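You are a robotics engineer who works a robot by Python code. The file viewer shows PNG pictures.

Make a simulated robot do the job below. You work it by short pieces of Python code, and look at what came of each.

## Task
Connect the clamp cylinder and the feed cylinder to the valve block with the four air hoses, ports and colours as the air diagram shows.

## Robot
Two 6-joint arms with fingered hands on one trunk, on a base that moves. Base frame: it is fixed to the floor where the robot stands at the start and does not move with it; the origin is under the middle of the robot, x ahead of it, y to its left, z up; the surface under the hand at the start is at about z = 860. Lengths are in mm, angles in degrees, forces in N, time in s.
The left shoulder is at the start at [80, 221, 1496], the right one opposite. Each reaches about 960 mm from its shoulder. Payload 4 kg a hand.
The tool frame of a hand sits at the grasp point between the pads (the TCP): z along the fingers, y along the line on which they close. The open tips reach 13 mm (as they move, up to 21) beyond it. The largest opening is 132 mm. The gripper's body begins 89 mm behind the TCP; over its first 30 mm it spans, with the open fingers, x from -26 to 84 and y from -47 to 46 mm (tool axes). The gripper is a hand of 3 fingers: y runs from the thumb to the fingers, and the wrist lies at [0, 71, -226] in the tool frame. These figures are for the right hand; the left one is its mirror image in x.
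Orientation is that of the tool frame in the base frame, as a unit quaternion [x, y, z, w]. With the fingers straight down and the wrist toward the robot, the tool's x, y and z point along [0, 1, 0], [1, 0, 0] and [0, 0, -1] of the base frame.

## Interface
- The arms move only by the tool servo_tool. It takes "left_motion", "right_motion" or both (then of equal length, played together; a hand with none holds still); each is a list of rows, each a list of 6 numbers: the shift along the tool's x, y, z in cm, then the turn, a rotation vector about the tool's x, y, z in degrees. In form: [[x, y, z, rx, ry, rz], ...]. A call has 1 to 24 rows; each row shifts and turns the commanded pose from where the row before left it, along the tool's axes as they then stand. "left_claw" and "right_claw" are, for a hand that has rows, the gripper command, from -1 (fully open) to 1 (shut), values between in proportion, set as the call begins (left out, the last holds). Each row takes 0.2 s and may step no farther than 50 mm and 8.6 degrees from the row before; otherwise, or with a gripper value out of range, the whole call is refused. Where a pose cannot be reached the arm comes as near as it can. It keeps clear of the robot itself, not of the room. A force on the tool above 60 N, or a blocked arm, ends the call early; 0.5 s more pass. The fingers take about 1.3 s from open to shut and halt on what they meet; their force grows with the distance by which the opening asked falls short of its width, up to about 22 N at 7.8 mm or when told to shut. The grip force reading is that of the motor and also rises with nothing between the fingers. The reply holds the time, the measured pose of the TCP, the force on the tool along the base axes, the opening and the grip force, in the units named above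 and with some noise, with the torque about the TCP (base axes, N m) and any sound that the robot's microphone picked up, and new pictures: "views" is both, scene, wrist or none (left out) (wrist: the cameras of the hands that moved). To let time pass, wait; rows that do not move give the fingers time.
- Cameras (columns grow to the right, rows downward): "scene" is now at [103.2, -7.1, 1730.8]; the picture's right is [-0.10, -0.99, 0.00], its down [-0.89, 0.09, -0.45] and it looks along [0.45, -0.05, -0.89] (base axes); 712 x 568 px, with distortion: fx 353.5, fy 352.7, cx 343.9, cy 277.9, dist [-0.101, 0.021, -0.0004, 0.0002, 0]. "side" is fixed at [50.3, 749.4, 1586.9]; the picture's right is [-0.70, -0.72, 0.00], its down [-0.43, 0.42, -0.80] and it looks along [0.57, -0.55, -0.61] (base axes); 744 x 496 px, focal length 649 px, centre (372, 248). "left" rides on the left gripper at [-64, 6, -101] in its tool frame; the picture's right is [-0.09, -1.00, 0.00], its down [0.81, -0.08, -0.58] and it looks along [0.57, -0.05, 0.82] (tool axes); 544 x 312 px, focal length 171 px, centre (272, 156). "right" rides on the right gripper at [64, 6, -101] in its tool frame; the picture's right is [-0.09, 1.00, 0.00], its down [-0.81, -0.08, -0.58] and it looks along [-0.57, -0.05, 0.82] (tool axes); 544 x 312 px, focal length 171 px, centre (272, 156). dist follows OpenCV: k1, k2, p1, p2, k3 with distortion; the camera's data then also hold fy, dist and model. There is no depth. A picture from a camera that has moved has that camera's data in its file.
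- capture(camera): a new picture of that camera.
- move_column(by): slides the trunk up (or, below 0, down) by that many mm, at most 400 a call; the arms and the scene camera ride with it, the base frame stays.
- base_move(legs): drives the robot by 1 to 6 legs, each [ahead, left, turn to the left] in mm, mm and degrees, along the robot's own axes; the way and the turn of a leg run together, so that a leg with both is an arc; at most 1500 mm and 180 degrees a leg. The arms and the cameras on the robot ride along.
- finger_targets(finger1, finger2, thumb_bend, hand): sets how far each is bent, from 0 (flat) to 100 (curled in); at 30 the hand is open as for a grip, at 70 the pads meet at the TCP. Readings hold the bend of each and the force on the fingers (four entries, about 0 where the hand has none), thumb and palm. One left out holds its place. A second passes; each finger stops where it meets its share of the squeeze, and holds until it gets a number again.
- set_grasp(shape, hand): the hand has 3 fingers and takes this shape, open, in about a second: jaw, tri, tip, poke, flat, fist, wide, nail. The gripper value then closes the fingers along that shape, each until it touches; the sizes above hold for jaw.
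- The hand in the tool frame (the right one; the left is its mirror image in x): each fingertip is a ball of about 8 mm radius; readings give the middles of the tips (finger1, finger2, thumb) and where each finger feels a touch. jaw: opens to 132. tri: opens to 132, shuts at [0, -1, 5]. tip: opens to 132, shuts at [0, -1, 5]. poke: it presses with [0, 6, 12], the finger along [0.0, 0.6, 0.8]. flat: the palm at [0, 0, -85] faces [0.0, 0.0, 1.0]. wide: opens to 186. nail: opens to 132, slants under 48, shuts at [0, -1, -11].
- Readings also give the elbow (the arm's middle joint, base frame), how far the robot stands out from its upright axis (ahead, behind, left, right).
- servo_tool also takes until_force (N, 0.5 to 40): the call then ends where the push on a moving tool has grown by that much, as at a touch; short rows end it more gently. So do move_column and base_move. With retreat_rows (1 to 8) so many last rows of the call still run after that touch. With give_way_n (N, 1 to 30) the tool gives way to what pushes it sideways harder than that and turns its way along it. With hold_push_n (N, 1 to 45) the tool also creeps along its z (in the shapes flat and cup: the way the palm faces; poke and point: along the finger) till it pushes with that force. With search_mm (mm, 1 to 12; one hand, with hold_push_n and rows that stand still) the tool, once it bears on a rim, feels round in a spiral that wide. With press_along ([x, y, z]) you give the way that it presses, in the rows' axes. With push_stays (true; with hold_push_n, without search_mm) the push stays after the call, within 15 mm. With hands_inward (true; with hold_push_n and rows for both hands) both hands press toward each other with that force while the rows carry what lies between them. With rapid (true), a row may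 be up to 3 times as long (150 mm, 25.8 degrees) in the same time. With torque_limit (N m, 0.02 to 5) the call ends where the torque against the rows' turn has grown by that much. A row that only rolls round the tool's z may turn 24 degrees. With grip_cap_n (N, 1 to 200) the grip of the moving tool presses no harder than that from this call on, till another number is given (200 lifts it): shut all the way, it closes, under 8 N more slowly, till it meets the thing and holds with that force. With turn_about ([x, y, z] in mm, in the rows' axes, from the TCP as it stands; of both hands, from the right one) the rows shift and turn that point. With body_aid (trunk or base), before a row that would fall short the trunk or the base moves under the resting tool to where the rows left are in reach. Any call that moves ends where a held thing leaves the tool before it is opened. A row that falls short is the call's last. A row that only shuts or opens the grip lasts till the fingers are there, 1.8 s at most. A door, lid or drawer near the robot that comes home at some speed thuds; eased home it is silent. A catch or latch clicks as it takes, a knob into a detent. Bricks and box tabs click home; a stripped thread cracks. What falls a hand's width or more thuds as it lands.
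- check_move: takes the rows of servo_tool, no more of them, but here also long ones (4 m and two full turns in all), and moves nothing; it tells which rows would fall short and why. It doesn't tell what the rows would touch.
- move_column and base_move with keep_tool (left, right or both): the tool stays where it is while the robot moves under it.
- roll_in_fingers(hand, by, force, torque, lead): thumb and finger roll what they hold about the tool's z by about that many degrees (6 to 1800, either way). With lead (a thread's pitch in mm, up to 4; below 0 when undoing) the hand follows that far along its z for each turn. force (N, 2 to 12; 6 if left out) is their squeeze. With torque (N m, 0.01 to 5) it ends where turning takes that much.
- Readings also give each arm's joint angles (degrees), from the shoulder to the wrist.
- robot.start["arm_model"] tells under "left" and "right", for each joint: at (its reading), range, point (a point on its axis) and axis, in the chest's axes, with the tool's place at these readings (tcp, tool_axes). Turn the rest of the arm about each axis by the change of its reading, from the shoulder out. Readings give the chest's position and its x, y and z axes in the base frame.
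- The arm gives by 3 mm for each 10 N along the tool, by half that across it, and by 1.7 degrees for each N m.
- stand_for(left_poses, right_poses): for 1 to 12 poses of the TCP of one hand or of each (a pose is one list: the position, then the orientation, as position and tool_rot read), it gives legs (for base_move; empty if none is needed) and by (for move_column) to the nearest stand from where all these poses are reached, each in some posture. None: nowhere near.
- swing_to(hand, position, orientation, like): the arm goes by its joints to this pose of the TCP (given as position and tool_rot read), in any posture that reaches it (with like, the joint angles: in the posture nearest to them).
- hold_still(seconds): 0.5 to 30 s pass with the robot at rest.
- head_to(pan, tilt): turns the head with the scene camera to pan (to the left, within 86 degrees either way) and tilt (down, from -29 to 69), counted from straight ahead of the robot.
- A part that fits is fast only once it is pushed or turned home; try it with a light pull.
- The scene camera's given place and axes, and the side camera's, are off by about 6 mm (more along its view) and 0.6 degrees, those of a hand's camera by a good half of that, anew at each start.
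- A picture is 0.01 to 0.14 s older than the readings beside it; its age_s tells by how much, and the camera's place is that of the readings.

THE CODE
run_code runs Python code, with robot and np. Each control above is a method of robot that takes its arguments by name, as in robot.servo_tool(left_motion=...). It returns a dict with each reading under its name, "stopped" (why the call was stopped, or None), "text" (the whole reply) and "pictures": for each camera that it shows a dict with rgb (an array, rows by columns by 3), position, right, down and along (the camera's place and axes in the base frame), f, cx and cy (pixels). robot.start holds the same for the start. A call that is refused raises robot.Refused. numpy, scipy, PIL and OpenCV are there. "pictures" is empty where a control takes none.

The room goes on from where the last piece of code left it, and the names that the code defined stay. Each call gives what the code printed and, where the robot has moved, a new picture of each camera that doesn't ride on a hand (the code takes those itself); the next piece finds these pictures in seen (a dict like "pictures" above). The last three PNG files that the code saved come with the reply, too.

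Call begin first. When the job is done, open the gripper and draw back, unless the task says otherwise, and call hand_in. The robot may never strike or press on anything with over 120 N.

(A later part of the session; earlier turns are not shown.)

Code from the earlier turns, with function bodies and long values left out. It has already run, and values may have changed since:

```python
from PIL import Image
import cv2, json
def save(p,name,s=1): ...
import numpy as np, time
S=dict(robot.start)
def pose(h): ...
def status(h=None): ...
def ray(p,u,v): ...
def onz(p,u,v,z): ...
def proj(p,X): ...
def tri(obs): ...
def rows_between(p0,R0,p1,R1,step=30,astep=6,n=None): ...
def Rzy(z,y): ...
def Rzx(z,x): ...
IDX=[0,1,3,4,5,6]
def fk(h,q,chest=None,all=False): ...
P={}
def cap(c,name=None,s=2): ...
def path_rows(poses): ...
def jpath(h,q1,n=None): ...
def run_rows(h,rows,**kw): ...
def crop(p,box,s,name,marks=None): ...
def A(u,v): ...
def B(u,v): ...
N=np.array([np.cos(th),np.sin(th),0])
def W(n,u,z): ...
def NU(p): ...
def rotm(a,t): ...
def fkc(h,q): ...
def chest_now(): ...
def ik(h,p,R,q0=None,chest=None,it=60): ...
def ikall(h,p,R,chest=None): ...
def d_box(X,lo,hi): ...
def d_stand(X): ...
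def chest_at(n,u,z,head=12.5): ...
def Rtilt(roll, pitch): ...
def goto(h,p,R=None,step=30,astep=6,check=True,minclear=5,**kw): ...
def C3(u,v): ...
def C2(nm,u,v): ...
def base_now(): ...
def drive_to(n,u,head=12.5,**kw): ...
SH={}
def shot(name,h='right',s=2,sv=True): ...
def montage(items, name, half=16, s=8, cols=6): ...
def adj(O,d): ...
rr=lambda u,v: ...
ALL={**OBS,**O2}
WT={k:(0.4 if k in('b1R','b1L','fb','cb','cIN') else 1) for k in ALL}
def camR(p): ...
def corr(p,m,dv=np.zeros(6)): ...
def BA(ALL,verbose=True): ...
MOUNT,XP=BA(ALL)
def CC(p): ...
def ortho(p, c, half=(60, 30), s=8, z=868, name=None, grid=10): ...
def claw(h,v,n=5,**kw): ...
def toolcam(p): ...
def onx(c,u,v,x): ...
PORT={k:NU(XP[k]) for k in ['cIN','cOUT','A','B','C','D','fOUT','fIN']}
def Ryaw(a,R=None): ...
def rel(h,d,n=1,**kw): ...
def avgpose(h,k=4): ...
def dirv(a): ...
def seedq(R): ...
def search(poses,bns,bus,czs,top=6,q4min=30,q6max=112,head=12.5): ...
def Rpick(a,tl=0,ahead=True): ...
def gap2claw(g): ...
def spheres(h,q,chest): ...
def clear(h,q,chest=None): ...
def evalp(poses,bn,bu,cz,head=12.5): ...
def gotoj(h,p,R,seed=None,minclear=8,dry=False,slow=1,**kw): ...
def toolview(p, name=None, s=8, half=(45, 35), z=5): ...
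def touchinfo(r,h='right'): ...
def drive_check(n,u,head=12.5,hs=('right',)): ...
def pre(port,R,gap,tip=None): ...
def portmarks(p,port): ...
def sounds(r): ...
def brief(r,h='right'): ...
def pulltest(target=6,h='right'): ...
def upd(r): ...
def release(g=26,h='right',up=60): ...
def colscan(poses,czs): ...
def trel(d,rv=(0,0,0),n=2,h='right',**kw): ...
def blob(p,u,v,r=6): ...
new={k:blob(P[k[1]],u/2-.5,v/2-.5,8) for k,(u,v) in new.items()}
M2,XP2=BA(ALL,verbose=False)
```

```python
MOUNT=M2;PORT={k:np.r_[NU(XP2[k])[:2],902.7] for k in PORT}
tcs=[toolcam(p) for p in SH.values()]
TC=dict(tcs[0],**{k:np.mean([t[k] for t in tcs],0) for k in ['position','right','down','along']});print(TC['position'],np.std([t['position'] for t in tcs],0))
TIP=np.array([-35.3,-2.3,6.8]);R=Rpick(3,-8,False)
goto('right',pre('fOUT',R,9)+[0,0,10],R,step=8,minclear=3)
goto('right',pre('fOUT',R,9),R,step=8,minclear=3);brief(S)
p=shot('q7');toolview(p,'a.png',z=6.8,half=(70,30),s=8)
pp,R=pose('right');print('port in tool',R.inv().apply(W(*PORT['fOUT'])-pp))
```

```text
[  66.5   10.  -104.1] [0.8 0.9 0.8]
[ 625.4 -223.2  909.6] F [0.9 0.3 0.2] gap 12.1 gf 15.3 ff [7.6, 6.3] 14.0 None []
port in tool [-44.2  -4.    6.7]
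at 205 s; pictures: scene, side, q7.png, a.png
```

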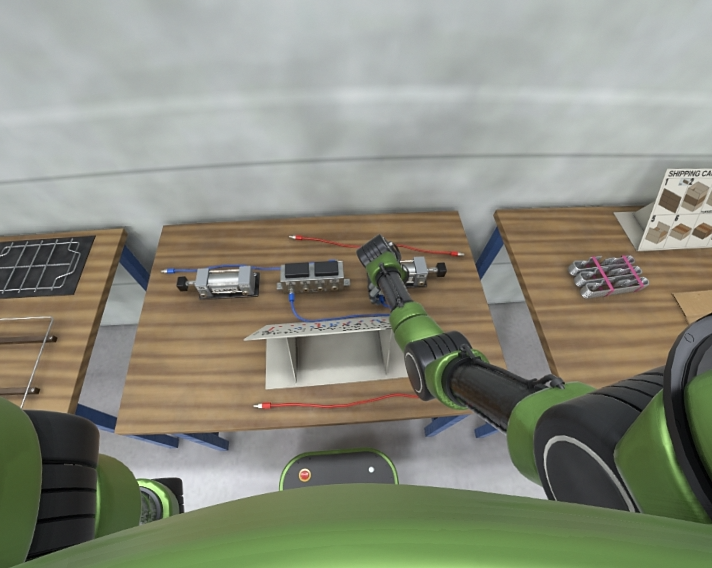

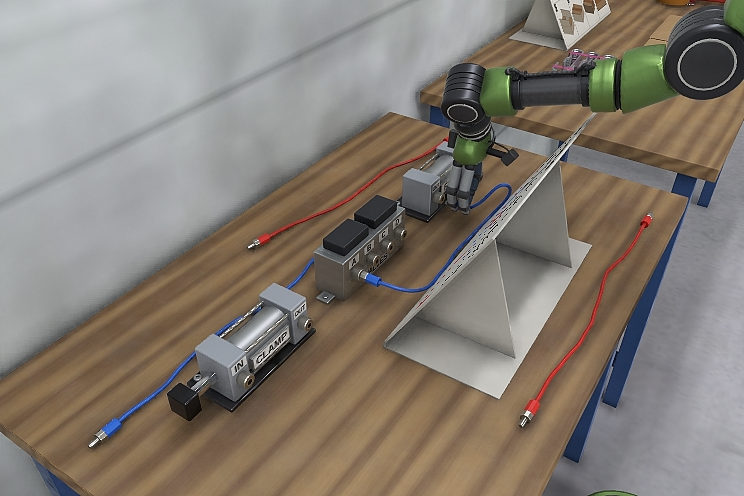

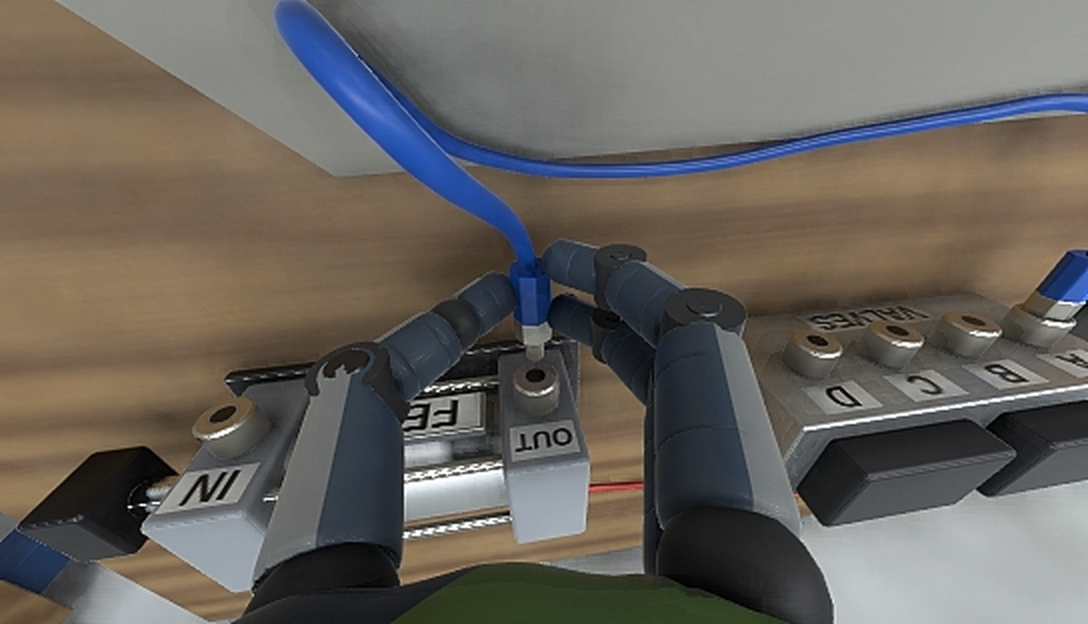

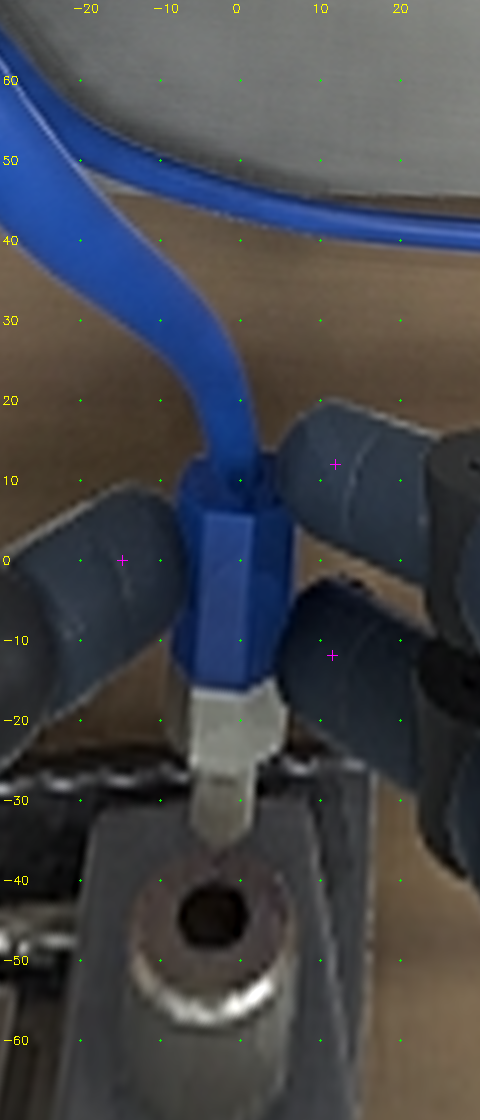

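```python
def tipn(h='right'):
    pp,R=pose(h);return NU(pp+R.apply(TIP))
def insert(port,h='right',fmax=31):
    g=PORT[port][0]-tipn(h)[0]
    r=rel(h,(g+9)*N,n=int(g+9),until_force=5);brief(r,h)
    d=tipn(h)[0]-PORT[port][0];print('depth',round(d,1))
    if d<2.5: print('not entered');return False
    for i in range(26):
        F=NU(S[h+'_contact_force'])
        lat=np.array([0,F[1],F[2]])*0.08
        r=rel(h,(2.5 if F[0]>-14 else 1.5)*N+W(*lat),n=2);brief(r,h)
        if 'snap' in str(r.get('heard','')): print('depth',round(tipn(h)[0]-PORT[port][0],1));return True
        if r['stopped'] or NU(r[h+'_contact_force'])[0]<-fmax or tipn(h)[0]-PORT[port][0]>19: break
    return False
trel([0,-0.6,0])
ok=insert('fOUT');print(ok)
p=shot('q8',sv=False);toolview(p,'a.png',z=6.8,half=(60,30),s=8);touchinfo(S)
```

```text
[ 634.3 -223.5  908.8] F [-2.4 -0.6  0.4] gap 12.1 gf 22.1 ff [11.2, 9.5] 20.3 stopped in row 13 (right hand): the force on the tool changed by as mu []
depth -0.4
not entered
False
[ 634.3 -223.6  909.3] F [-2.8  0.2  1.3] M [-0.02, 0.08, 0.04] gap 12.0 gf 21.0 ff [8.6, 7.5, 0.0, 0.0, 15.4, 0.0] tips [[11.8, 12.3, 4.8], [-11.9, 11.6, 5.7], [0.2, -13.6, 3.7]] touch [[9.3, 7.7, 4.8], [-11.4, 7.0, 5.0], [0.4, -7.9, 4.1]] | None []
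at 210 s; pictures: scene, side, a.png
```

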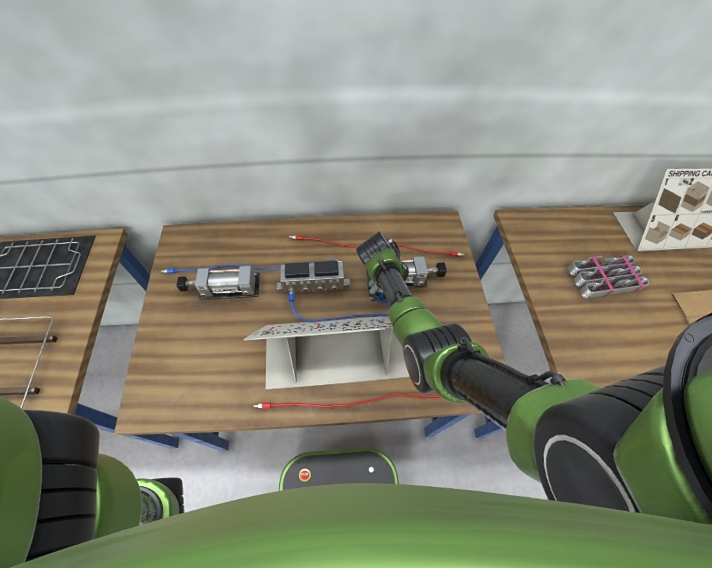

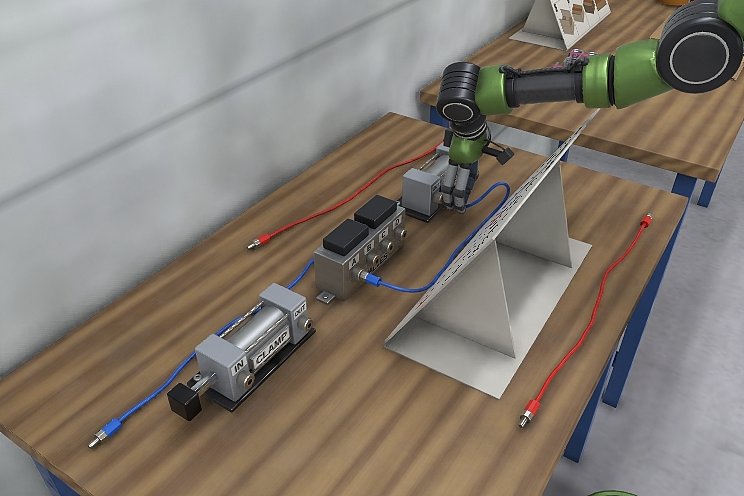

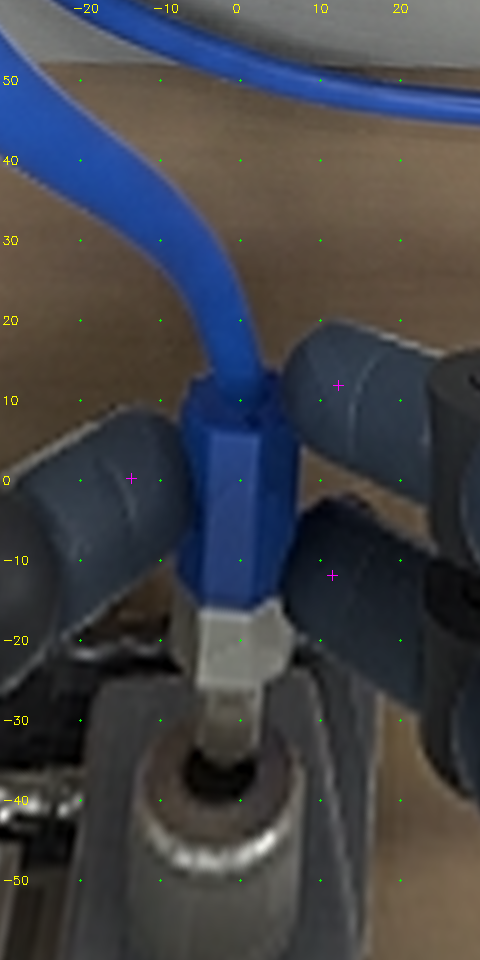

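```python
rel('right',-3.5*N,n=2)
trel([0,-1.0,-2.6])
r=rel('right',3*N,n=4,until_force=3);brief(r)
p=shot('q9',sv=False);a=toolview(p,z=6.8,half=(55,20),s=9)
r=rel('right',8*N,n=10,until_force=5);brief(r);print(tipn()-PORT['fOUT'])
p=shot('q10',sv=False);b=toolview(p,z=6.8,half=(55,20),s=9)
Image.fromarray(np.hstack([a,b])).save('a.png')
```

```text
[ 633.9 -224.7  912.5] F [0.3 0.1 0.6] gap 12.0 gf 15.3 ff [7.9, 6.6] 14.3 None []
[ 638.2 -224.6  912.1] F [-1.4 -1.   1.5] gap 12.5 gf 21.8 ff [10.8, 10.4] 21.2 stopped in row 10 (right hand): the force on the tool changed by as mu []
[ 3.5 -0.   2.4]
at 216 s; pictures: scene, side, a.png
```

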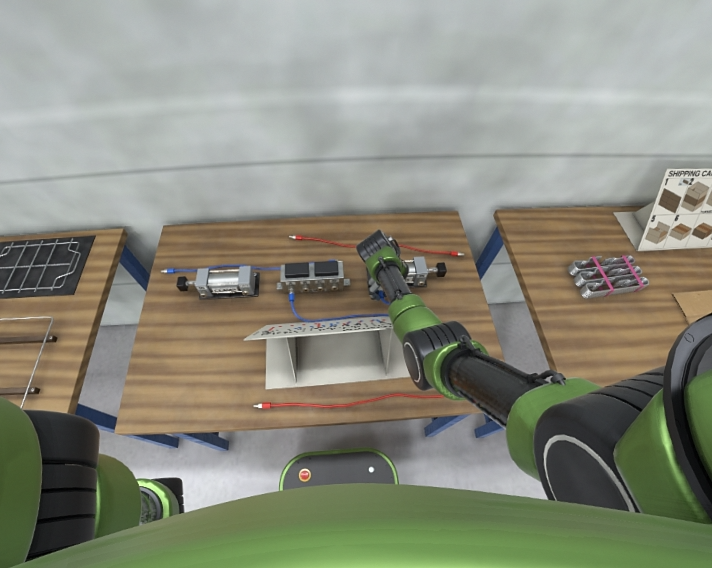

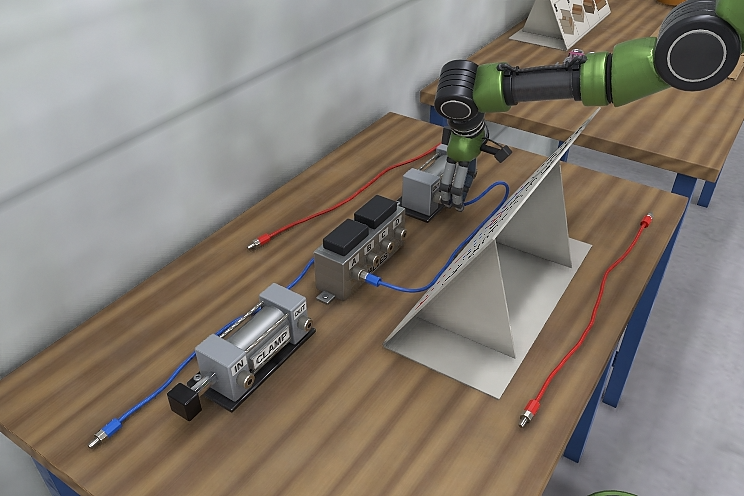

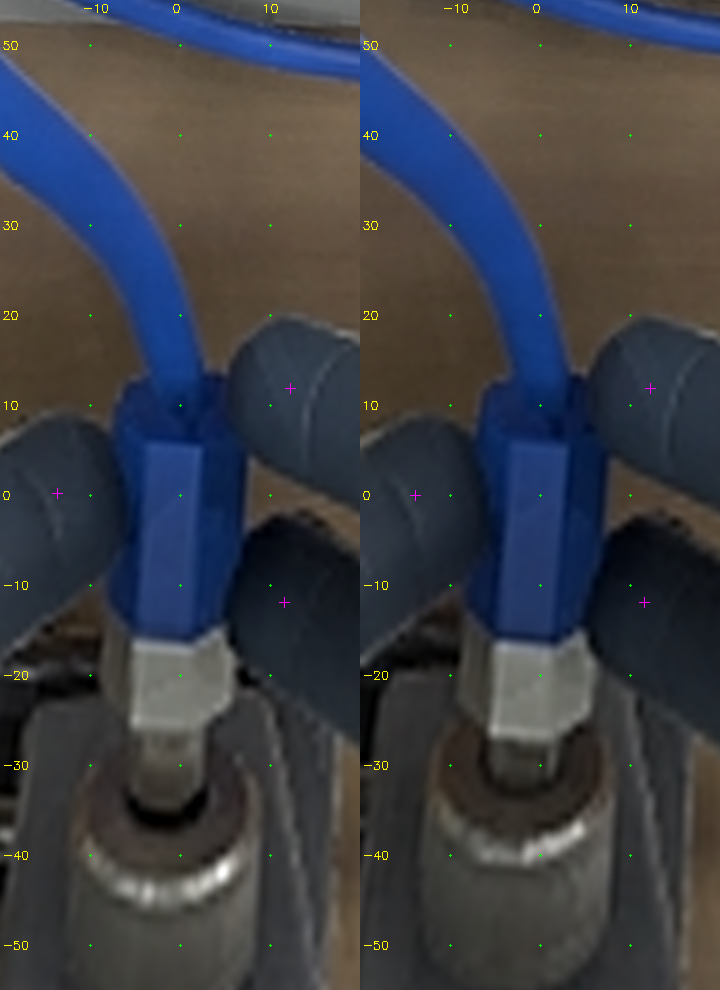

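```python
def pushhome(port,h='right',fmax=31):
    for i in range(28):
        F=NU(S[h+'_contact_force'])
        lat=np.array([0,F[1],F[2]])*0.05
        r=rel(h,(2.5 if F[0]>-14 else 1.5)*N+W(*lat),n=2);brief(r,h)
        if 'snap' in str(r.get('heard','')): print('depth',round(tipn(h)[0]-PORT[port][0],1));return True
        if r['stopped'] or NU(r[h+'_contact_force'])[0]<-fmax or tipn(h)[0]-PORT[port][0]>19: break
    return False
ok=pushhome('fOUT');print(ok)
p=shot('q11',sv=False);toolview(p,'a.png',z=6.8,half=(55,30),s=8);touchinfo(S)
```

```text
[ 638.6 -224.8  912.3] F [-6.4 -0.3  1.6] gap 12.5 gf 21.8 ff [10.5, 9.8] 19.2 None []
[ 639.9 -224.7  912.3] F [-4.7 -0.2  1.7] gap 12.4 gf 21.5 ff [10.6, 10.6] 20.0 None []
[ 642.2 -224.8  911.8] F [-7.8 -0.6  2. ] gap 12.4 gf 21.5 ff [11.3, 10.2] 20.5 None []
[ 643.5 -225.4  912. ] F [-11.7   0.5   1.6] gap 12.4 gf 22.1 ff [11.6, 10.7] 20.3 None []
[ 643.5 -224.5  911.9] F [-12.8  -0.1   3.7] gap 12.4 gf 22.2 ff [11.8, 10.4] 20.7 None []
[ 644.2 -225.3  911.3] F [-16.3  -0.9   3.8] gap 12.4 gf 22.1 ff [12.1, 10.3] 21.0 None []
HEARD snap
[ 648.  -223.8  910.3] F [-12.5  -0.5   2.3] gap 12.4 gf 21.6 ff [11.6, 10.0] 20.8 None ['heard: snap']
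depth 13.3
True
[ 648.1 -223.8  910.3] F [-13.3  -0.8   3.3] M [-0.01, 0.05, 0.02] gap 12.4 gf 22.4 ff [11.5, 10.2, 0.0, 0.1, 21.0, 0.0] tips [[11.8, 12.3, 4.8], [-11.9, 11.6, 5.7], [0.5, -13.1, 2.1]] touch [[10.8, 8.6, 4.5], [-11.5, 6.7, 4.4], [0.2, -6.4, 2.8]] | None []
at 222 s; pictures: scene, side, a.png
```

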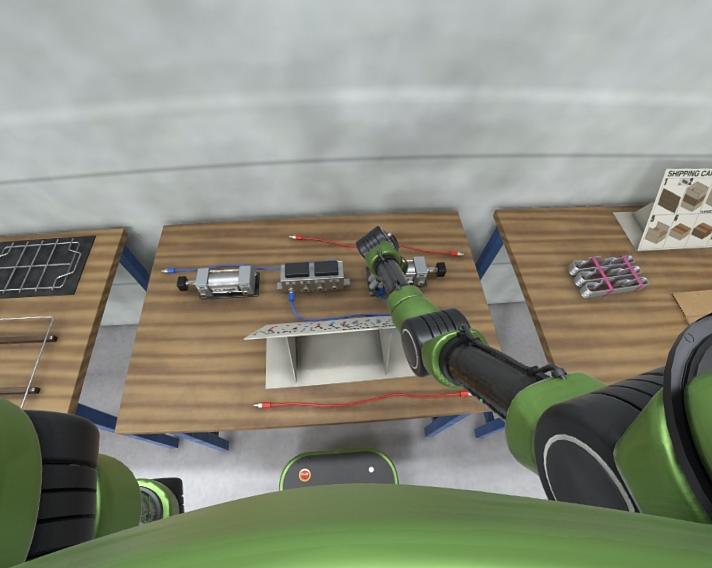

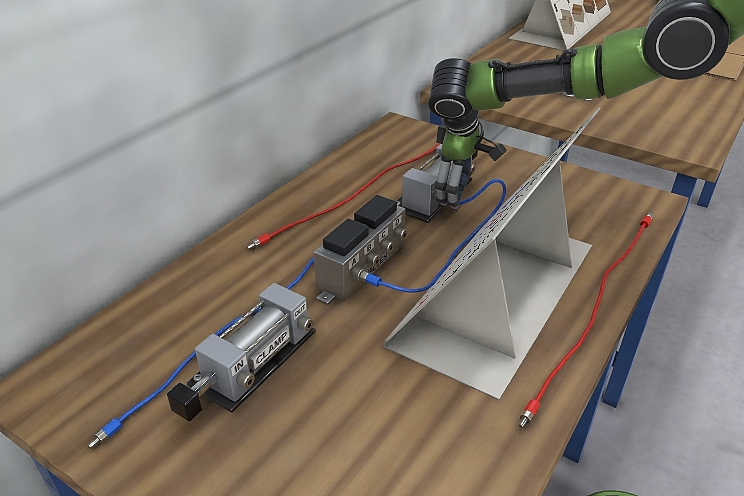

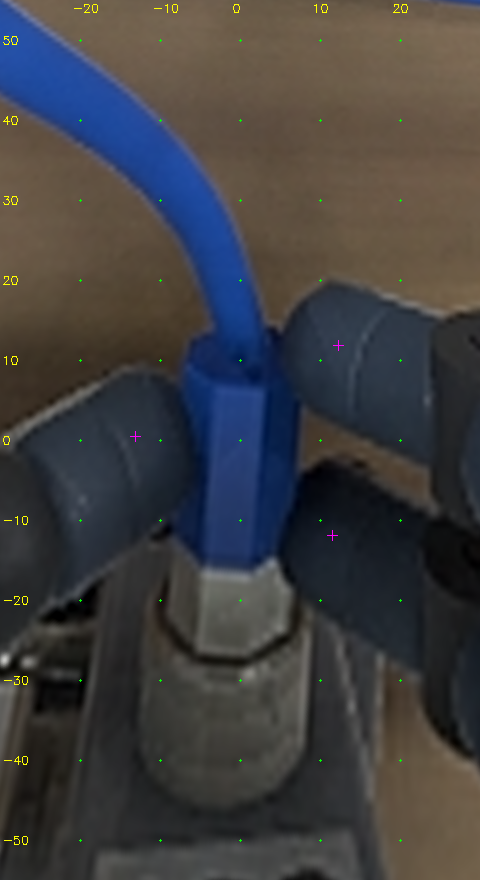

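```python
pulltest();release(up=70)
gotoj('right',W(640,-180,1030),Rpick(0,-8,False))
p=shot('q12')
```

```text
[ 647.8 -223.9  910.6] F [-6.8 -0.1  0.5] gap 12.4 gf 21.8 ff [10.9, 10.4] 20.3 None []
[ 647.3 -224.9  911.9] F [ 0.3 -0.9 -2.9] gap 12.3 gf 21.8 ff [9.6, 9.6] 20.0 None []
[ 647.  -224.9  911.9] F [ 3.8 -0.6 -2.2] gap 12.2 gf 21.8 ff [9.0, 9.6] 20.1 None []
[ 646.8 -224.7  912. ] F [ 6.1 -0.8 -3. ] gap 12.4 gf 22.0 ff [8.9, 9.4] 20.3 None []
[ 646.9 -224.6  911.9] F [ 4.5 -0.1 -0.2] gap 12.4 gf 22.2 ff [9.6, 9.6] 20.3 None []
[ 647.2 -224.6  911.7] F [-2.4  0.   2.1] gap 12.4 gf 18.2 ff [8.4, 7.6] 14.9 None []
[ 647.2 -224.7  911.8] F [-2.5 -0.3 -0.2] gap 12.3 gf 15.4 ff [8.9, 7.9] 16.5 None []
[ 646.9 -225.   912.2] F [ 2.6  0.7 -1.3] gap 11.7 gf 19.4 ff [7.4, 6.9] 13.1 None []
[ 646.9 -225.2  912. ] F [0.8 0.3 0.6] gap 11.5 gf 22.0 ff [10.2, 10.1] 19.2 None []
[ 646.8 -225.1  911.5] F [ 0.3 -0.7  1.3] gap 27.3 gf 0.0 ff [0.0, 0.1] 0.0 None []
[ 642.7 -225.9  932.1] F [ 0.3 -0.1  0.1] gap 27.3 gf 0.0 ff [0.0, 0.0] 0.1 None []
[ 636.7 -225.   982.3] F [-0.4 -0.6  0. ] gap 27.3 gf 0.2 ff [0.0, 0.0] 0.1 None []
at 234 s; pictures: scene, side, q12.png
```

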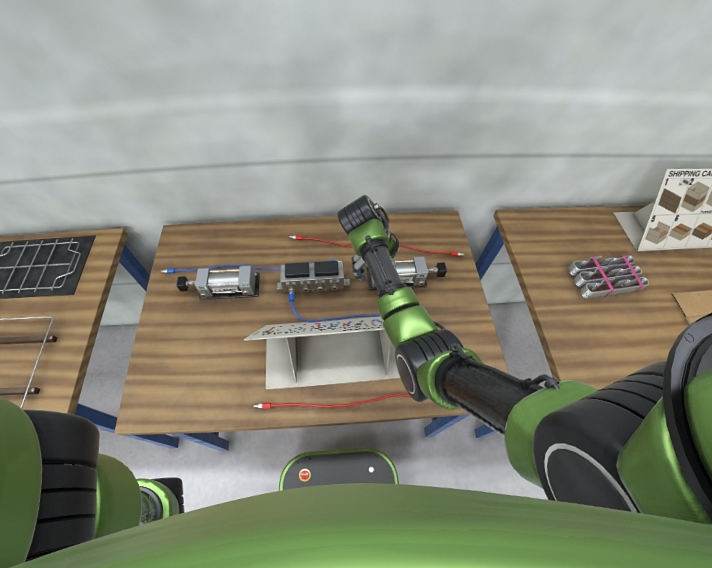

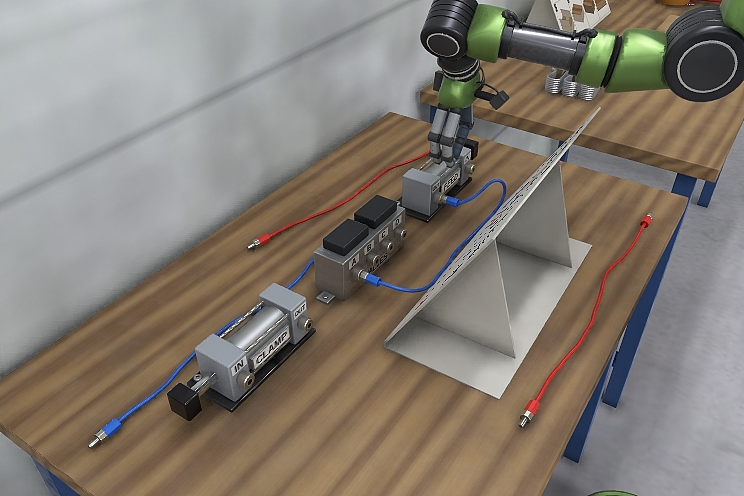

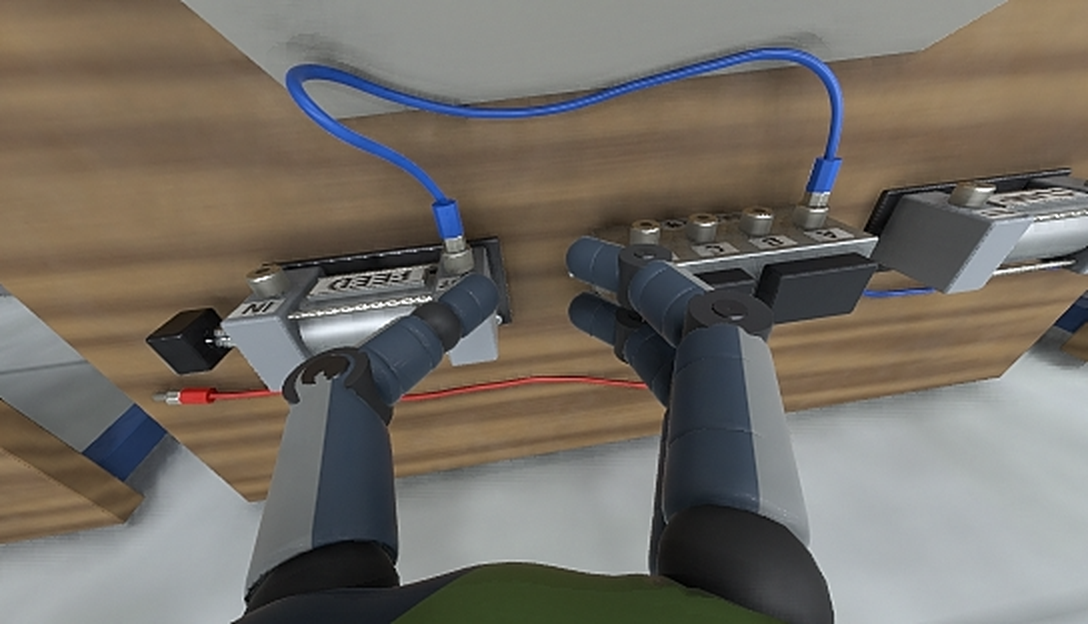

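```python
print(NU(onz(seen['scene'],265,405,867)),NU(onz(seen['side'],531,409,867)))
Rg=Rpick(90,0,False)
for bu in [0,60,120,180,240]:
    for cz in [1584,1500]:
        ch=chest_at(36,bu,cz);q,e=ik('right',W(350,115,874),Rg,[-40,0,0,90,-30,-60,-120],ch);print(bu,cz,q[IDX].round(),round(e),clear('right',q,ch),NU(spheres('right',q,ch)[0][8]))
```

```text
[361.9 127.2 867. ] [346.1 115.9 867. ]
0 1584 [ -64.    2.   76.  -40.  -63. -103.] 0 (11, 'stand', 'finger') [ 133.7 -176.4 1211. ]
0 1500 [ -63.   -1.   93.  -36.  -75. -112.] 0 (11, 'stand', 'finger') [ 125.9 -192.1 1125. ]
60 1584 [ -59.   -6.   84.  -39.  -61. -107.] 0 (11, 'stand', 'finger') [ 109.5 -164.2 1207.6]
60 1500 [ -59.   -9.  101.  -35.  -72. -116.] 0 (11, 'stand', 'finger') [ 100.9 -178.3 1124.1]
120 1584 [ -52.  -14.   91.  -37.  -57. -112.] 0 (11, 'stand', 'finger') [  79.5 -142.1 1211.1]
120 1500 [ -52.  -16.  108.  -33.  -68. -122.] 0 (11, 'stand', 'finger') [  68.9 -155.7 1129.9]
180 1584 [ -43.  -20.   96.  -35.  -50. -120.] 0 (11, 'stand', 'finger') [  42.9 -104.7 1219.2]
180 1500 [ -43.  -23.  113.  -30.  -61. -129.] 0 (11, 'stand', 'finger') [  28.9 -117.6 1140.6]
240 1584 [ -30.  -25.   99.  -28.  -42. -134.] 0 (11, 'stand', 'finger') [   2.3  -43.3 1228.8]
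240 1500 [ -30.  -29.  116.  -23.  -54. -142.] 0 (11, 'stand', 'finger') [ -16.   -53.6 1152.9]
at 234 s; pictures: none, as the robot has not moved
```

```python
print(drive_check(36,150));drive_to(36,150)
def sd_(): return list(S['right_joint angles'])
gotoj('right',W(580,260,1060),Rpick(20,-5,False),seed=sd_());status('right')
gotoj('right',W(380,270,1080),Rpick(70,0,False),seed=sd_(),dry=True)
gotoj('right',W(380,270,1080),Rpick(70,0,False),seed=sd_());status('right')
gotoj('right',W(340,125,950),Rpick(90,0,False),seed=sd_(),dry=True)
```

```text
(54, 'stand', 'fore')
base [ 36.9 142.2] 12.4 None
right p [ 508.4  380.4 1061.2] x [-0.84, -0.54, -0.0] y [-0.54, 0.84, 0.09] z [-0.04, 0.07, -1.0] F [-0.3, 0.7, 0.0] gap 27.3 gf 0.0 q [-40.9, 33.4, 0.0, 62.7, -34.1, -106.7, -75.9]
stopped None clock 238.7
q [ -61.5    7.1    0.   104.   -40.1 -100.8 -110. ] e 0.010642149367517117 (90, 'stand', 'cam') [[574.0, 261.0, 1061.0], [541.0, 274.0, 1059.0], [508.0, 282.0, 1059.0], [474.0, 286.0, 1061.0], [441.0, 285.0, 1065.0], [410.0, 279.0, 1071.0], [380.0, 270.0, 1080.0]]
right p [ 311.6  345.2 1080.2] x [-0.13, -0.99, 0.0] y [-0.99, 0.13, 0.0] z [-0.0, -0.0, -1.0] F [-0.4, 0.6, 0.7] gap 27.3 gf 0.1 q [-62.1, 7.0, 0.0, 104.3, -40.3, -101.4, -109.7]
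stopped None clock 241.0
q [ -52.   -19.6    0.   108.6  -33.5  -65.9 -120.3] e 0.0008477362996170886 (39, 'stand', 'palm') [[375.0, 270.0, 1081.0], [376.0, 246.0, 1054.0], [375.0, 222.0, 1029.0], [370.0, 197.0, 1006.0], [363.0, 173.0, 985.0], [353.0, 149.0, 967.0], [340.0, 125.0, 950.0]]
at 241 s; pictures: scene, side
```

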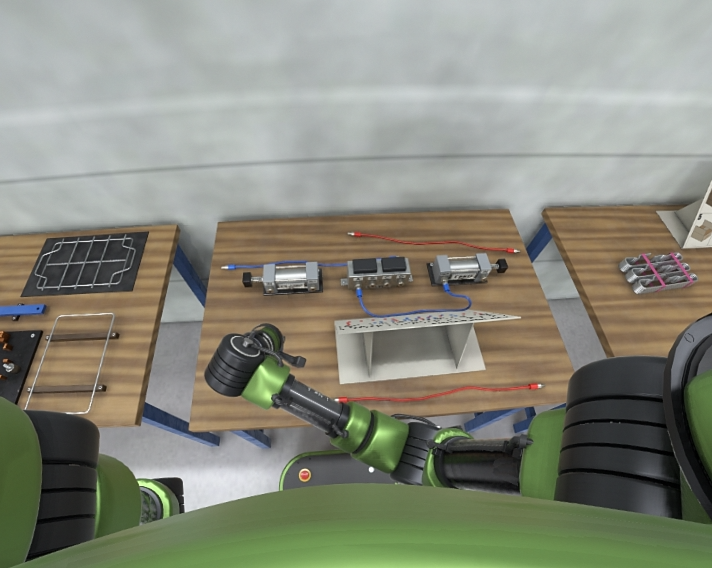

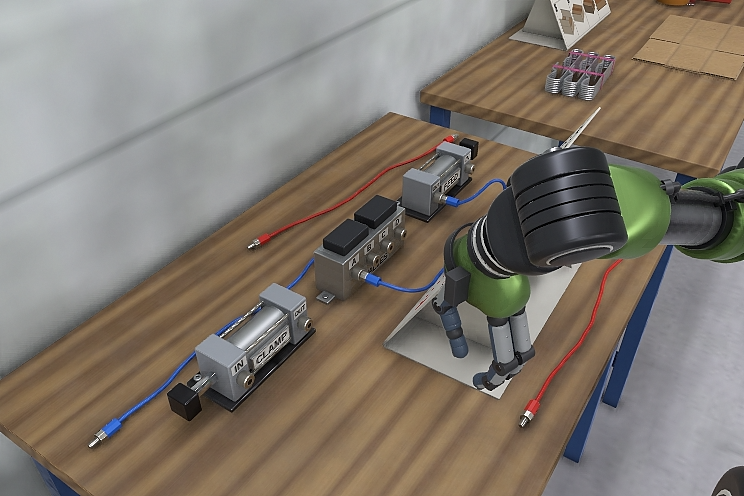

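```python
gotoj('right',W(343,122,925),Rpick(90,0,False),seed=sd_(),right_claw=gap2claw(34));status('right')
p=shot('s1');ortho(p,(350,110),half=(70,50),s=7,z=867,name='a.png');
```

```text
right p [307.8 193.  925.2] x [0.21, -0.98, 0.0] y [-0.98, -0.21, 0.0] z [0.0, -0.0, -1.0] F [-0.4, 0.9, 0.0] gap 34.8 gf 0.0 q [-52.1, -19.1, 0.0, 104.0, -34.9, -62.8, -117.7]
stopped None clock 242.8
at 243 s; pictures: scene, side, s1.png, a.png
```

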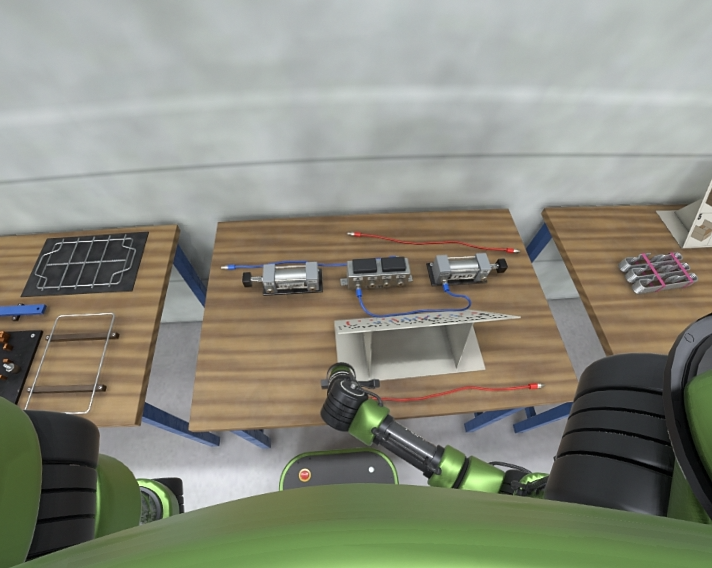

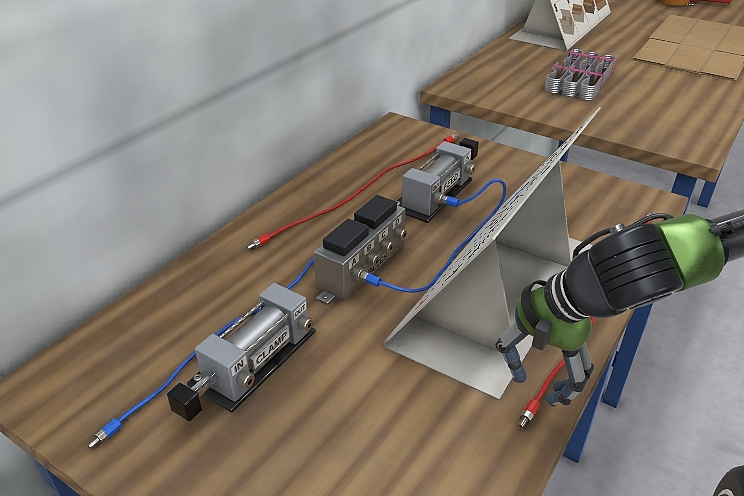

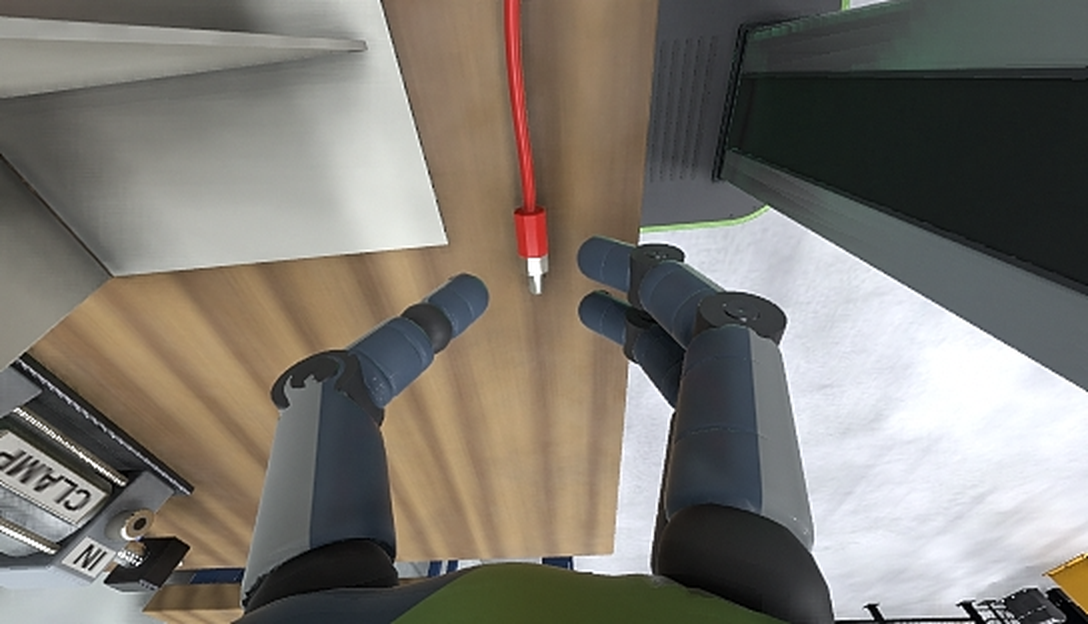

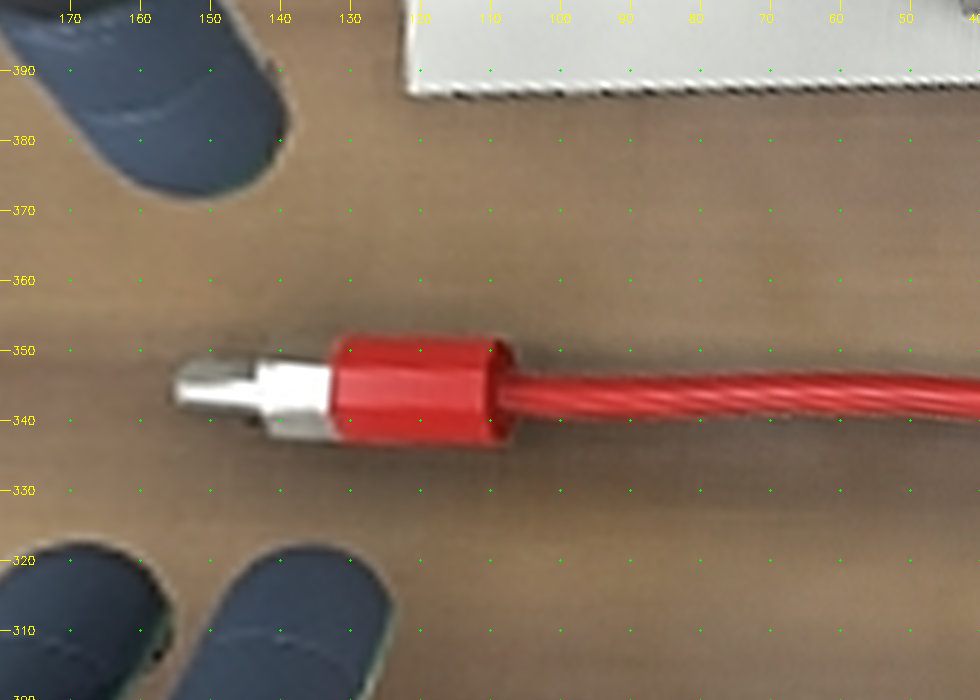

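```python
def down_to(n,u,R,name,half=(50,40)):
    goto('right',W(n,u,881),R,step=15,minclear=2)
    r=rel('right',[0,0,-10],n=12,until_force=2.5);brief(r)
    p=shot(name,sv=False);return toolview(p,'a.png',z=NU(S['right_position'])[2]-867.3,half=half,s=7)
down_to(344.2,119.5,Rpick(88.5,0,False),'s2');
```

```text
[346.1 118.8 874.3] F [-1.2 -0.3  1.4] gap 34.1 gf 0.1 ff [0.0, 0.0] 1.9 stopped in row 12 (right hand): the force on the tool changed by as mu []
at 248 s; pictures: scene, side, a.png
```

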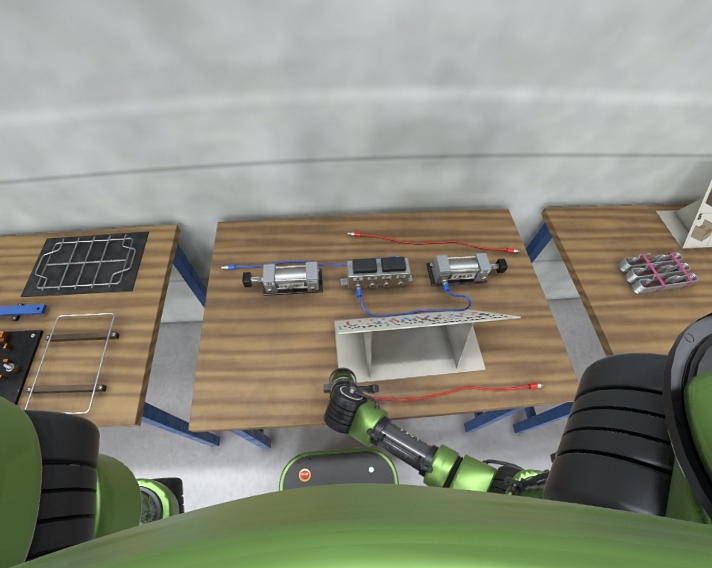

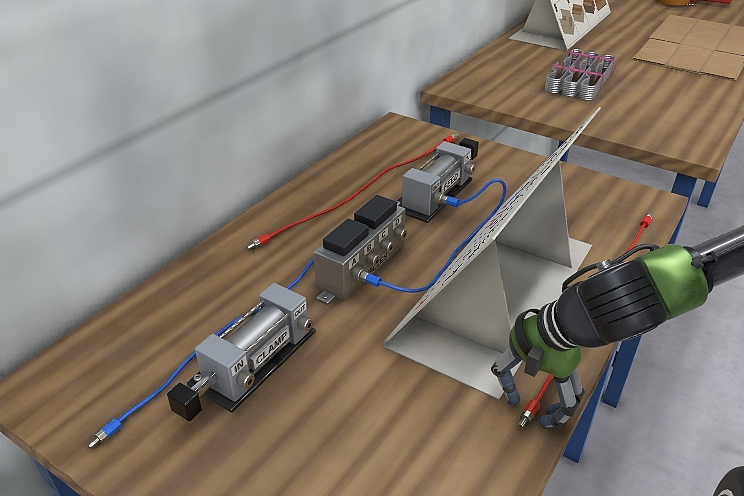

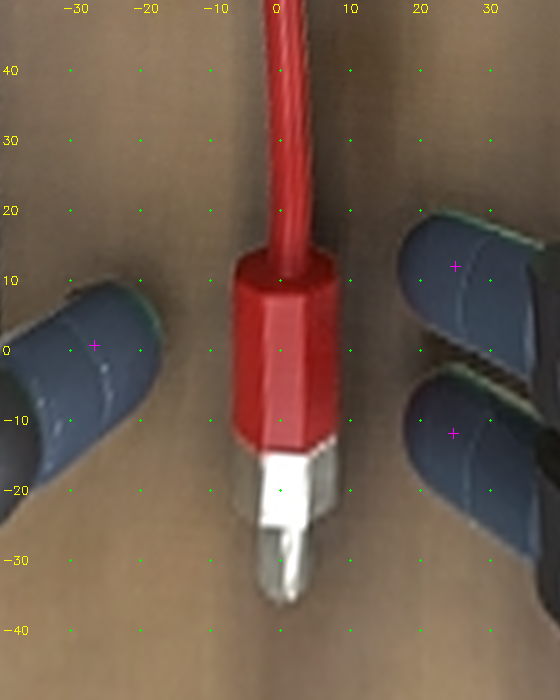

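```python
trel([0,0.8,-0.4])
r=claw('right',1,n=8);touchinfo(r)
p=shot('s3',sv=False)
goto('right',W(348,135,905),Rpick(88.5,0,False),step=10)
drive_to(30,325);brief(S)
gotoj('right',W(365,440,905),Rpick(80,0,False),seed=sd_(),slow=2.5,dry=True)
p=shot('s4')
Image.fromarray(np.hstack([toolview(P[k],z=7,half=(50,25),s=7) for k in ['s3','s4']])).save('a.png')
```

```text
[345.  118.7 875.6] F [-0.5 -0.6  0.6] M [0.01, 0.01, 0.01] gap 12.5 gf 22.1 ff [10.5, 10.3, 0.0, 0.0, 20.7, 0.0] tips [[12.3, 14.7, 5.0], [-12.4, 14.7, 5.2], [0.2, -11.7, 3.0]] touch [[11.5, 8.9, 4.6], [-11.7, 10.5, 3.3], [-0.1, -5.0, 4.1]] | None []
base [ 33.2 326.1] 12.5 None
[340.4 316.2 905. ] F [-0.3  0.2  0. ] gap 12.7 gf 21.9 ff [11.0, 9.9] 20.9 None []
q [-61.2   3.1   0.   79.2 -39.6 -72.1 -99.6] e 0.00890794323408786 (108, 'table', 'palm') [[336.0, 319.0, 905.0], [343.0, 338.0, 902.0], [348.0, 357.0, 900.0], [354.0, 378.0, 899.0], [358.0, 398.0, 900.0], [362.0, 419.0, 902.0], [365.0, 440.0, 905.0]]
at 256 s; pictures: scene, side, s4.png, a.png
```

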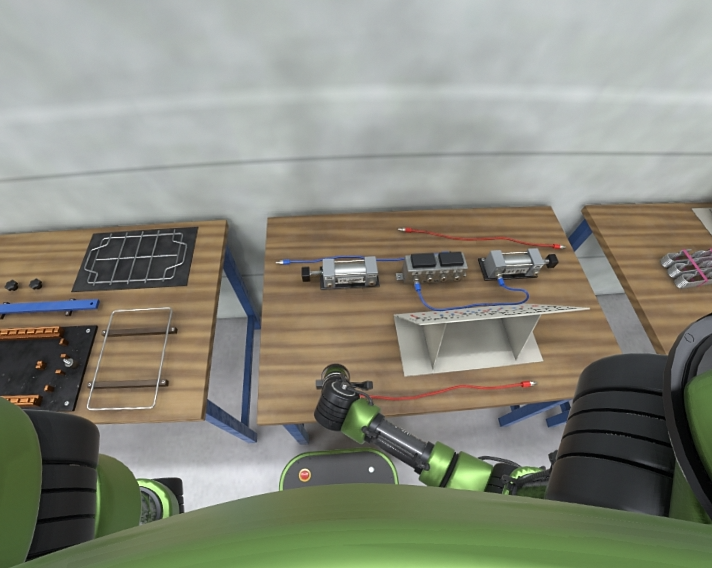

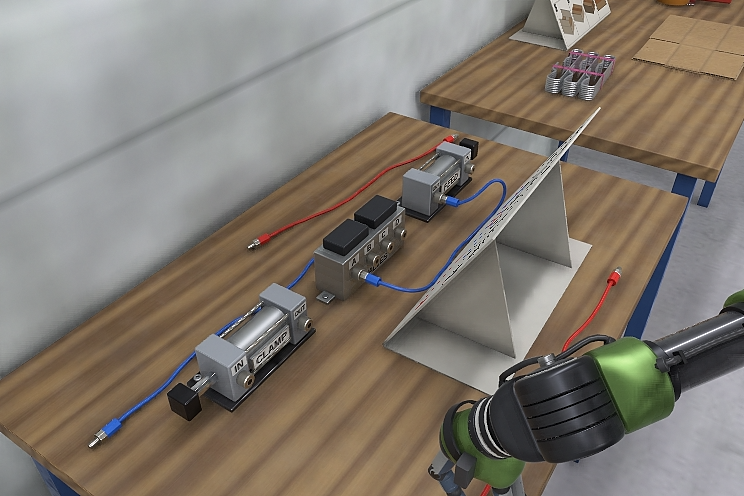

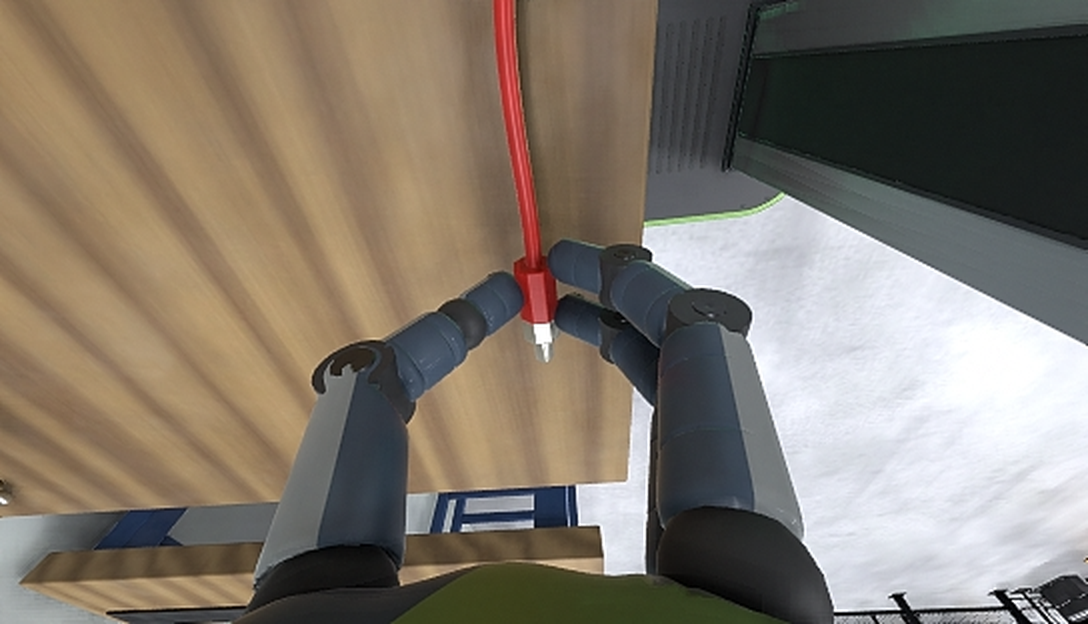

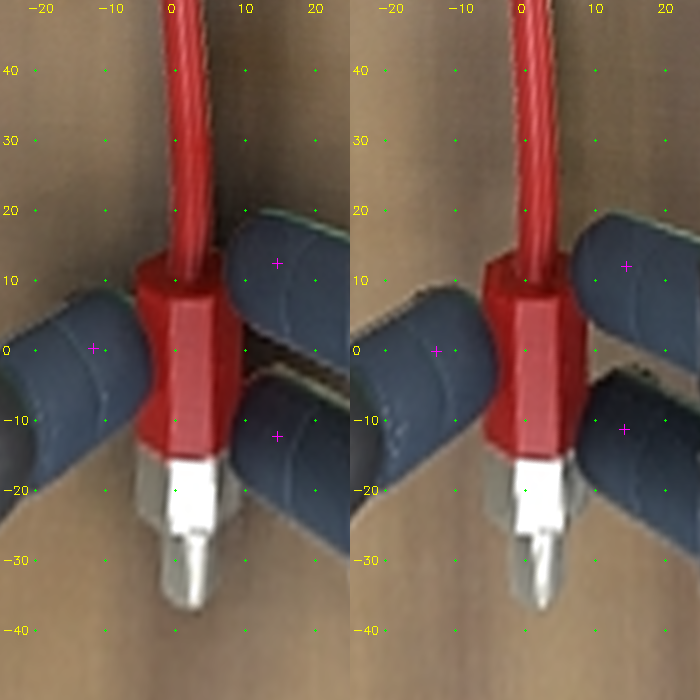

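```python
gotoj('right',W(365,440,910),Rpick(82,0,False),seed=sd_(),slow=2.5)
upd(robot.move_column(by=-120,keep_tool='right'));status('right')
gotoj('right',W(385,570,915),Rpick(75,0,False),seed=sd_(),slow=2.5);status('right')
gotoj('right',W(540,560,930),Rpick(25,-15,False),seed=sd_(),slow=2.5,dry=True)
```

```text
right p [261.5 508.9 909.4] x [0.08, -1.0, -0.0] y [-1.0, -0.08, 0.0] z [-0.0, 0.0, -1.0] F [0.5, -0.1, 0.1] gap 12.2 gf 21.7 q [-61.6, 1.4, 0.0, 102.3, -36.9, -87.8, -114.0]
stopped None clock 260.6
right p [253.1 640.3 913.6] x [-0.04, -1.0, 0.01] y [-1.0, 0.04, -0.0] z [0.0, -0.01, -1.0] F [-0.5, -0.8, -0.3] gap 12.2 gf 22.1 q [-67.0, 22.6, 0.0, 74.7, -39.7, -90.4, -101.1]
stopped None clock 263.1
q [-47.1  44.6   0.   41.6 -23.  -95.7 -68.3] e 0.012206192102892336 (121, 'table', 'palm') [[382.0, 571.0, 916.0], [406.0, 577.0, 913.0], [431.0, 580.0, 913.0], [458.0, 580.0, 915.0], [485.0, 577.0, 918.0], [513.0, 570.0, 923.0], [540.0, 560.0, 930.0]]
at 263 s; pictures: scene, side
```

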